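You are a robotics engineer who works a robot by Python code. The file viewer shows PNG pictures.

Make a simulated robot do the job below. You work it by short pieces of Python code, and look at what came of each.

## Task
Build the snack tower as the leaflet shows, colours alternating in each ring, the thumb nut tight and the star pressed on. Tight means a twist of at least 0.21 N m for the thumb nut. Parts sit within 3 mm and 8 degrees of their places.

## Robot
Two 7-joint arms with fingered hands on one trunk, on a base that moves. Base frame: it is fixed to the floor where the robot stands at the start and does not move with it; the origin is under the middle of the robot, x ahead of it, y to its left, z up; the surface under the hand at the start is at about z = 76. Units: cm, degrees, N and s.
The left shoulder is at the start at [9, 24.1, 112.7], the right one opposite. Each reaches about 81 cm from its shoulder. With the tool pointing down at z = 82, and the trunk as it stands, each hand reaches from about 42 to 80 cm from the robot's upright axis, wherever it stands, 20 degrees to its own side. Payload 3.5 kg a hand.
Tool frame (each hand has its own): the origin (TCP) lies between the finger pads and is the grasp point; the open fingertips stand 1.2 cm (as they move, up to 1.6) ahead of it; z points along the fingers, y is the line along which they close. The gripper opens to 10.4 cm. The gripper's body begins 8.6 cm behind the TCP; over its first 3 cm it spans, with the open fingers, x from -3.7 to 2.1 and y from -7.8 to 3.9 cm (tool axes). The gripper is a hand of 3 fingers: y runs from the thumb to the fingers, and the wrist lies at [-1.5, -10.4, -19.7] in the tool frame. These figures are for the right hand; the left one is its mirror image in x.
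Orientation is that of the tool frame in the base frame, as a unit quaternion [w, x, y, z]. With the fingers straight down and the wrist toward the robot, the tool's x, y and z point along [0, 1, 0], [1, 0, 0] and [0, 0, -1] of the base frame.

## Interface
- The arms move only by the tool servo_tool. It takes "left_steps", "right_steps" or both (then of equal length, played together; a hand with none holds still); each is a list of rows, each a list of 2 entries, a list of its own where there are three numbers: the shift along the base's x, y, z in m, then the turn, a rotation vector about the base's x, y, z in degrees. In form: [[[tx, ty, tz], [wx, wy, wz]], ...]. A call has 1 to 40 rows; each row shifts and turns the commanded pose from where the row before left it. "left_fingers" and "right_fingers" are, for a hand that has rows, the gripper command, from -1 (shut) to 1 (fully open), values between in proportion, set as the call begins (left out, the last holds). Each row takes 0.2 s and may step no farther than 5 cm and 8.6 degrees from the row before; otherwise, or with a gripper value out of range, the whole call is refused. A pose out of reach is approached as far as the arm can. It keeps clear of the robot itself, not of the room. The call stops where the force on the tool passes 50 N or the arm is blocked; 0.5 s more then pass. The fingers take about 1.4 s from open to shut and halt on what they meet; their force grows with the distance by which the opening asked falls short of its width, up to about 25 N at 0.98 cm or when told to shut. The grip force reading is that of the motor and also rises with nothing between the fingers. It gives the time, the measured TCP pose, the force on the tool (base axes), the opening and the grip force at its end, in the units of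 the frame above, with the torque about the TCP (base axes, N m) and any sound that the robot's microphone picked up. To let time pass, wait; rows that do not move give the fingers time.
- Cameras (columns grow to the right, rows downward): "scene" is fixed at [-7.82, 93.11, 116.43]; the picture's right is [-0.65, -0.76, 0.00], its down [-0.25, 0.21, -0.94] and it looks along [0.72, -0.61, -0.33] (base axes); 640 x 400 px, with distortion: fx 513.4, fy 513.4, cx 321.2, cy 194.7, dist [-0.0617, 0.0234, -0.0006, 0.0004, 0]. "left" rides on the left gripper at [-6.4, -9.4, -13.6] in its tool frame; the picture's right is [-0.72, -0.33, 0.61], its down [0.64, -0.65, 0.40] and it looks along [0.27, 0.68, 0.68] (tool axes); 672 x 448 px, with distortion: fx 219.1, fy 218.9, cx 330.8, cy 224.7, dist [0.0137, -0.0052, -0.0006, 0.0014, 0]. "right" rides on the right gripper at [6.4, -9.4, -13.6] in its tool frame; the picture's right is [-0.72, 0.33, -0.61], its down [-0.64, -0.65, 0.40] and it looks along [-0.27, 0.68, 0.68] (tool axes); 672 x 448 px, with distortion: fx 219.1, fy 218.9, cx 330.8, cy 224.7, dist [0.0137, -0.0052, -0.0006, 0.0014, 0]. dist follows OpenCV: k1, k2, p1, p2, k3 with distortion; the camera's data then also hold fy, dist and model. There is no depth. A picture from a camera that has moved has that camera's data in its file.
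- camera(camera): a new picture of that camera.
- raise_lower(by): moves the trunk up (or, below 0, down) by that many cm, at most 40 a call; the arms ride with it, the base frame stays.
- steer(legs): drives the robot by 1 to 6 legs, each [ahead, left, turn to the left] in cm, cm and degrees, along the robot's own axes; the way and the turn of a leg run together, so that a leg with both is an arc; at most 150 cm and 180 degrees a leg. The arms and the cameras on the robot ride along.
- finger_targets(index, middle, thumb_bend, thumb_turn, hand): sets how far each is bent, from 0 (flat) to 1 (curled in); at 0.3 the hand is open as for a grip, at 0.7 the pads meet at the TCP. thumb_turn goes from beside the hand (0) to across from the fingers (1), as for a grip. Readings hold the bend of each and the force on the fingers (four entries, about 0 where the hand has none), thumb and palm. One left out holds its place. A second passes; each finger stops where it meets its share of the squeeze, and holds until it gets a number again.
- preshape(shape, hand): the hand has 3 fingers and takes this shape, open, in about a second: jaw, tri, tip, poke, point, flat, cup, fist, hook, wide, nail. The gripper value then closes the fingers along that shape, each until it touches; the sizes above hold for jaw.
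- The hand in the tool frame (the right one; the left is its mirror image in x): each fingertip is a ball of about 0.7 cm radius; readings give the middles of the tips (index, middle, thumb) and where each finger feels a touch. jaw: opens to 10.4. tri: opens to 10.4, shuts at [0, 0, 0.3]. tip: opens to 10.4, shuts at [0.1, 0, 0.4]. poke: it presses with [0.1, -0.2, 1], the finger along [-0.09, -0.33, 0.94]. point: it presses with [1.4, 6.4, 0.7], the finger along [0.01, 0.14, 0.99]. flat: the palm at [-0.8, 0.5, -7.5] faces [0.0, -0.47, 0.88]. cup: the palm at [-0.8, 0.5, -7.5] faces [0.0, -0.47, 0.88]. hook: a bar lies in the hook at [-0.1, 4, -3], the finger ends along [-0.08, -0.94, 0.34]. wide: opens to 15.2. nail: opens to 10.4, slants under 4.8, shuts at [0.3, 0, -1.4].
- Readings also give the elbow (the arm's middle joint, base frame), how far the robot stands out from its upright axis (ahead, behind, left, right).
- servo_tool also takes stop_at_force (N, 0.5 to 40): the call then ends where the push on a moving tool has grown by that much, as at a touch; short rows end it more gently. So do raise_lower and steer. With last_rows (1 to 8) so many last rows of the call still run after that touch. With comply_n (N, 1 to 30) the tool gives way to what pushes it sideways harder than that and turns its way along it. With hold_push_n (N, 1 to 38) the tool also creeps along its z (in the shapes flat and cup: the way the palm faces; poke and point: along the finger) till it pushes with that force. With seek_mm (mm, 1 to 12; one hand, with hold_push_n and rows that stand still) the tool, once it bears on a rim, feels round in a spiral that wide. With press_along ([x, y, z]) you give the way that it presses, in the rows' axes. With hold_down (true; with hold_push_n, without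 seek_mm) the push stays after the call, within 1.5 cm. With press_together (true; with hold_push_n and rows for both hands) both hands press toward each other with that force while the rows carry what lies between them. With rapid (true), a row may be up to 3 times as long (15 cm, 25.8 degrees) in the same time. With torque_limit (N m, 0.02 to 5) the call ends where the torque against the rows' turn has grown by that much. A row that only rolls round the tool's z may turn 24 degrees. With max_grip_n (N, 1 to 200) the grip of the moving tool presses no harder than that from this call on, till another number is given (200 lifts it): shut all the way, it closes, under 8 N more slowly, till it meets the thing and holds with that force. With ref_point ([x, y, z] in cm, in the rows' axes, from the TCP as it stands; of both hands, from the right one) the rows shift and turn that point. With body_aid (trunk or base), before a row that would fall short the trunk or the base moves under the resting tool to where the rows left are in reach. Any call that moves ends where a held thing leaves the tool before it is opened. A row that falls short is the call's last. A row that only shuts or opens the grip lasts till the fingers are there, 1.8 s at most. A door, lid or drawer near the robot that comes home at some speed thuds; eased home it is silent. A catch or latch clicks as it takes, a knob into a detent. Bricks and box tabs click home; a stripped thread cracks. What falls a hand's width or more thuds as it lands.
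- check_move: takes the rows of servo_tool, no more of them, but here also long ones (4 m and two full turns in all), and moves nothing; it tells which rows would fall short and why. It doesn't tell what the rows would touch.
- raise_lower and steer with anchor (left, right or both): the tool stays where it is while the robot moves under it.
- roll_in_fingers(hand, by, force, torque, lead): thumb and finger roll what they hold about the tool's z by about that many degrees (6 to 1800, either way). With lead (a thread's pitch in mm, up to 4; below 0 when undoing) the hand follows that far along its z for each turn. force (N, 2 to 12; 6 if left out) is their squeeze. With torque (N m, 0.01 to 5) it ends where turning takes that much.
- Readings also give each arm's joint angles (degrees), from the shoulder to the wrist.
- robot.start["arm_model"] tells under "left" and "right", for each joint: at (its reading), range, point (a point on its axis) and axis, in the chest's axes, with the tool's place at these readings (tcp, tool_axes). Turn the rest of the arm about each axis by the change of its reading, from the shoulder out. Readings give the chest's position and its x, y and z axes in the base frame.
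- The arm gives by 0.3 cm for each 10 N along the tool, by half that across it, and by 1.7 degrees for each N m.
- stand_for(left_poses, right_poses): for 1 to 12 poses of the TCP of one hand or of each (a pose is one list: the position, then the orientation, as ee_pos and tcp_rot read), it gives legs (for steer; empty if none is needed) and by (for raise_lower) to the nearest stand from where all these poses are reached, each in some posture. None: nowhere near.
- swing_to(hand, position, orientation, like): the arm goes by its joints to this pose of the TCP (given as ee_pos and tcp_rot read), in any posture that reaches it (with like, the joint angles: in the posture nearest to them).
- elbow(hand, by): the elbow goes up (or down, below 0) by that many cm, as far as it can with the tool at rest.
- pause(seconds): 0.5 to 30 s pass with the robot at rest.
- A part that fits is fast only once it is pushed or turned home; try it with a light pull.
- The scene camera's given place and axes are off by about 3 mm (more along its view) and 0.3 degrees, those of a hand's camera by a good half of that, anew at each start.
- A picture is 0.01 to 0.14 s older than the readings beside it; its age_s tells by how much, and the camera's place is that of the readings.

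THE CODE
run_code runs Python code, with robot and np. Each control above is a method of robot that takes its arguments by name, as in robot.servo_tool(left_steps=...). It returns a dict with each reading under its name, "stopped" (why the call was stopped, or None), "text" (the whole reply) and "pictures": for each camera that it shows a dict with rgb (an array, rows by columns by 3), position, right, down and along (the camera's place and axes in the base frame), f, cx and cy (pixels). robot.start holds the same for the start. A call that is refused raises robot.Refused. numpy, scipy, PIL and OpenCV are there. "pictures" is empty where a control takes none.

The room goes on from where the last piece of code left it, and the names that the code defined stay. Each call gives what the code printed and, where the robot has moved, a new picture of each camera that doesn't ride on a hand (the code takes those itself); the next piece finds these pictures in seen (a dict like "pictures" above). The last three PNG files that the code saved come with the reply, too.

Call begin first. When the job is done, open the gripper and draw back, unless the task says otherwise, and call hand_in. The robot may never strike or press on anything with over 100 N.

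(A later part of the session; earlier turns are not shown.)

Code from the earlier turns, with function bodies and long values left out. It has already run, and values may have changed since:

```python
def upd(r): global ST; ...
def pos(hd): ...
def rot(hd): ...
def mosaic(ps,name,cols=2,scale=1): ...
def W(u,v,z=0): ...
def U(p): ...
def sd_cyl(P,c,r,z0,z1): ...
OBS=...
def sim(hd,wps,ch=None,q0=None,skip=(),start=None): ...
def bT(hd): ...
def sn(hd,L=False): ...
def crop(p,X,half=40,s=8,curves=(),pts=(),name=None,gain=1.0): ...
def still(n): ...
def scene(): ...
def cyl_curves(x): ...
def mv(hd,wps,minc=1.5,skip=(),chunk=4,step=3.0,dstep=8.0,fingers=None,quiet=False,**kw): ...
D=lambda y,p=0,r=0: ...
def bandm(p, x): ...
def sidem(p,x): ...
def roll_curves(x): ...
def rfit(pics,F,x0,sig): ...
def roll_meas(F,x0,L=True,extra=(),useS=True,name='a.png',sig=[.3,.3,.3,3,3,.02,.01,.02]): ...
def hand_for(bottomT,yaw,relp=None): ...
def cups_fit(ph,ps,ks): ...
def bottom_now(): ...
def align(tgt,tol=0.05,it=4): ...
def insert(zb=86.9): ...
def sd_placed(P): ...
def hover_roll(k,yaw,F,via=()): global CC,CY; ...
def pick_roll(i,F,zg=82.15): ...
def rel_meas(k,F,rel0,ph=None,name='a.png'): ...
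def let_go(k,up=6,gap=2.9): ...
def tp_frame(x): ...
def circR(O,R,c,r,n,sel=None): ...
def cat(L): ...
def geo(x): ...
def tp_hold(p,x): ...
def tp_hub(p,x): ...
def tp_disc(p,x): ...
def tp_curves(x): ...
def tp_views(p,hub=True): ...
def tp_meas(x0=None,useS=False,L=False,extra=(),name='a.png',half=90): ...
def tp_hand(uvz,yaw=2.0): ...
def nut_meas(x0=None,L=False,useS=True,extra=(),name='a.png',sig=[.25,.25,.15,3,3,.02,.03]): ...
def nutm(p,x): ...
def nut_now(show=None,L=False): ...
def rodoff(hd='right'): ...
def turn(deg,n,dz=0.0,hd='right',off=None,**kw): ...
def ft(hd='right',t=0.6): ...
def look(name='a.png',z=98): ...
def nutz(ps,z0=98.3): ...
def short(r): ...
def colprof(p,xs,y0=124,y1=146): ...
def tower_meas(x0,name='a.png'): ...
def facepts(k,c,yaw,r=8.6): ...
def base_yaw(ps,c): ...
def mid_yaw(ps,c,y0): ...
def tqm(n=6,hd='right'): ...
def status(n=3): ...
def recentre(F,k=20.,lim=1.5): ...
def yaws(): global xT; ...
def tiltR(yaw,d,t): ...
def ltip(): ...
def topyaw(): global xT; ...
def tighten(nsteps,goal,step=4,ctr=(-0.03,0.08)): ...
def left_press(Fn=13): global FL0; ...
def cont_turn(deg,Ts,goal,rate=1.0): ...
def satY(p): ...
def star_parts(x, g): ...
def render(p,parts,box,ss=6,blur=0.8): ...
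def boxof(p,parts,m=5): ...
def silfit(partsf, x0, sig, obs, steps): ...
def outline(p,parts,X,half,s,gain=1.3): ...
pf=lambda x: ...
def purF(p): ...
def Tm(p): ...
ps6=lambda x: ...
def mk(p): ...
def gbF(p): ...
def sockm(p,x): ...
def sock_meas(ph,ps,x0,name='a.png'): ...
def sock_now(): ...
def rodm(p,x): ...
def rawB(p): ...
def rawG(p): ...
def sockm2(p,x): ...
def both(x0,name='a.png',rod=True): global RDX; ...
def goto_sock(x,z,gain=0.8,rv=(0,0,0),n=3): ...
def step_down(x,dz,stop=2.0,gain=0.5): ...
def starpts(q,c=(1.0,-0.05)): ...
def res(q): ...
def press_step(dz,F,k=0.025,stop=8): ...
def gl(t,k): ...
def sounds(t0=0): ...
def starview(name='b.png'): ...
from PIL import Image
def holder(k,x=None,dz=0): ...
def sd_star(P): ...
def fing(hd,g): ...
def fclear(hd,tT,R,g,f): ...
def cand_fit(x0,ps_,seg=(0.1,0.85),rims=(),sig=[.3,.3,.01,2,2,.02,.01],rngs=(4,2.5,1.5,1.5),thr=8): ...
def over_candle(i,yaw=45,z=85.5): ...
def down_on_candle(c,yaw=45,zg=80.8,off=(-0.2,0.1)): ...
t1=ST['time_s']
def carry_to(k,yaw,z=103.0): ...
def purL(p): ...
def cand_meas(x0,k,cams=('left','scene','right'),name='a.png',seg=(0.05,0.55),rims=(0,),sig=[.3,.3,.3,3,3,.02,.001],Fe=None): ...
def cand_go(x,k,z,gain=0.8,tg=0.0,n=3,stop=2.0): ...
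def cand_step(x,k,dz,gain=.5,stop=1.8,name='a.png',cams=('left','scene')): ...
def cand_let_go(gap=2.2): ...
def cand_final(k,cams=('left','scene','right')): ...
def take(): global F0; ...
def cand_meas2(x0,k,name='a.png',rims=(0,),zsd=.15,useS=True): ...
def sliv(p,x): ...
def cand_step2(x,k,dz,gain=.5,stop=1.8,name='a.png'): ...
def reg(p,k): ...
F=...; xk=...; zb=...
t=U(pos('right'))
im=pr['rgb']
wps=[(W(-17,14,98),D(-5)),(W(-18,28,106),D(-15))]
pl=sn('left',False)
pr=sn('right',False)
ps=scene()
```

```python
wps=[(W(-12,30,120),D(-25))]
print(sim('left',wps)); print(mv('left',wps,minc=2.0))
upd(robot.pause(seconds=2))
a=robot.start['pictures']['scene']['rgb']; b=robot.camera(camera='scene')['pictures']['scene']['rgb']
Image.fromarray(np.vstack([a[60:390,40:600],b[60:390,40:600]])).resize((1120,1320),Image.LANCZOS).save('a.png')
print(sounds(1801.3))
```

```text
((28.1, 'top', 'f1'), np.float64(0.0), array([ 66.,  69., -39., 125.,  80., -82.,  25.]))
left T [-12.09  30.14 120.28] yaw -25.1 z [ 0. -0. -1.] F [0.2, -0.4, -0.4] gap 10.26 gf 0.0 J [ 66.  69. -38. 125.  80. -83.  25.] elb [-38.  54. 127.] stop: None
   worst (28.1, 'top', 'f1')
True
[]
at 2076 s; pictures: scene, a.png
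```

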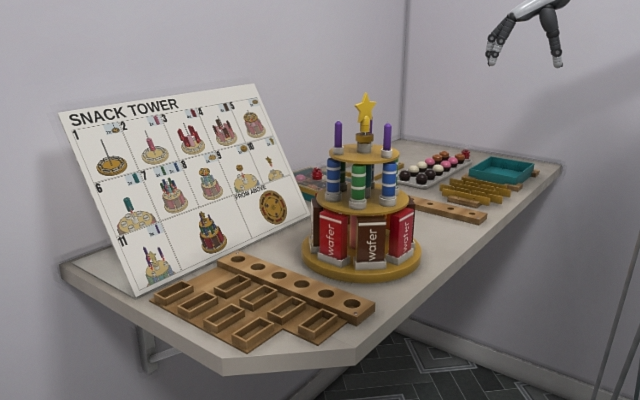

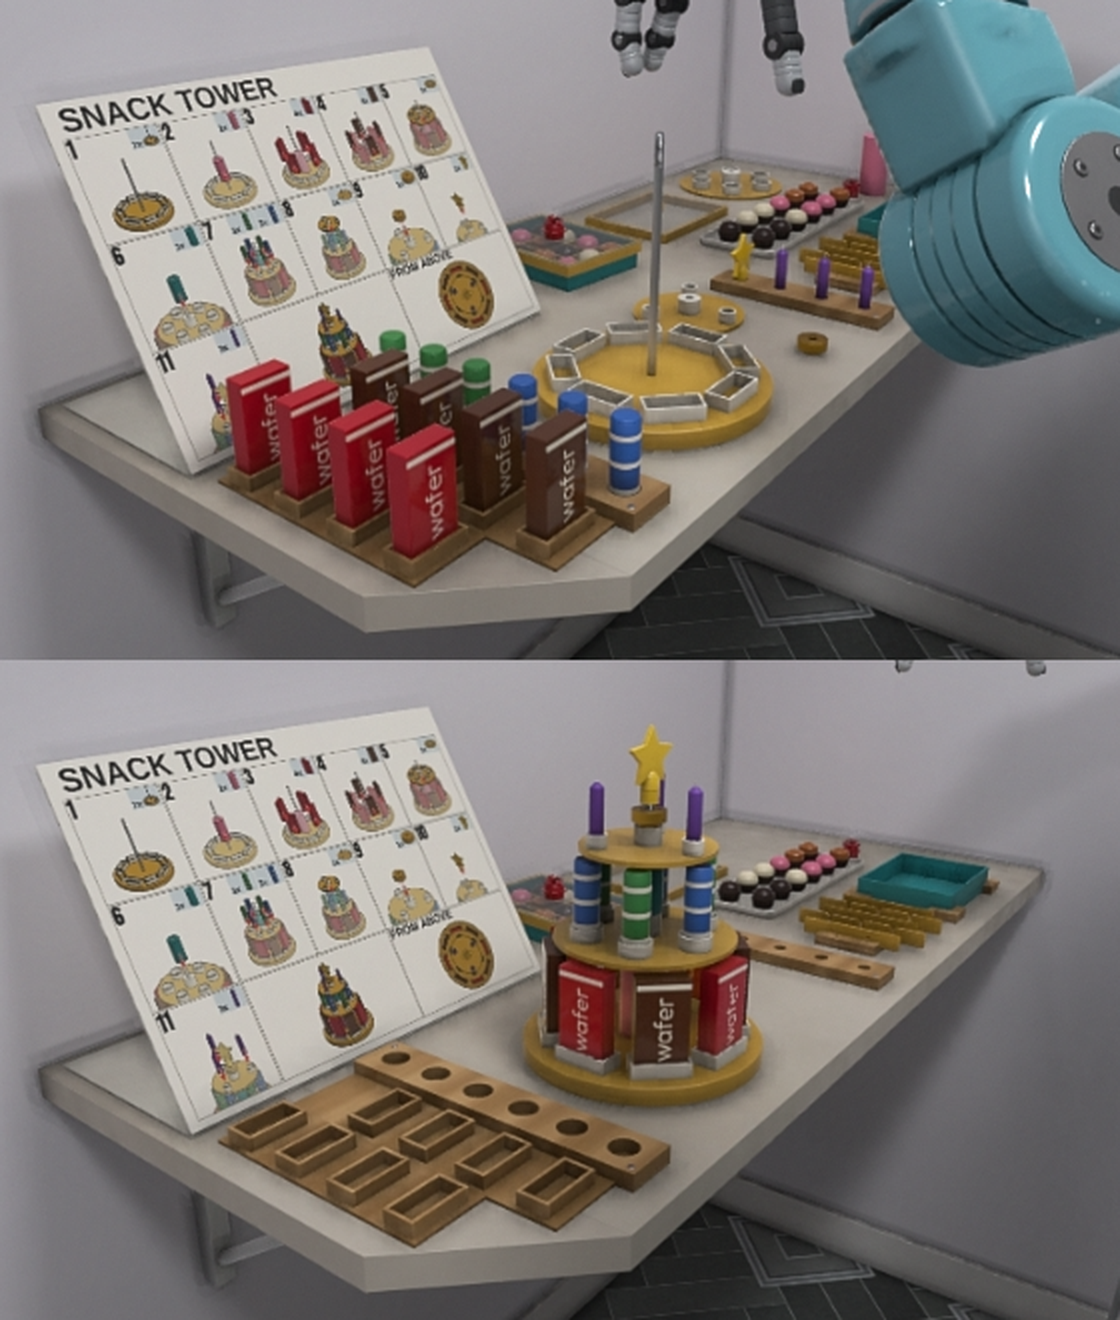

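Request:
hand_in()

```text
Handed in.
```

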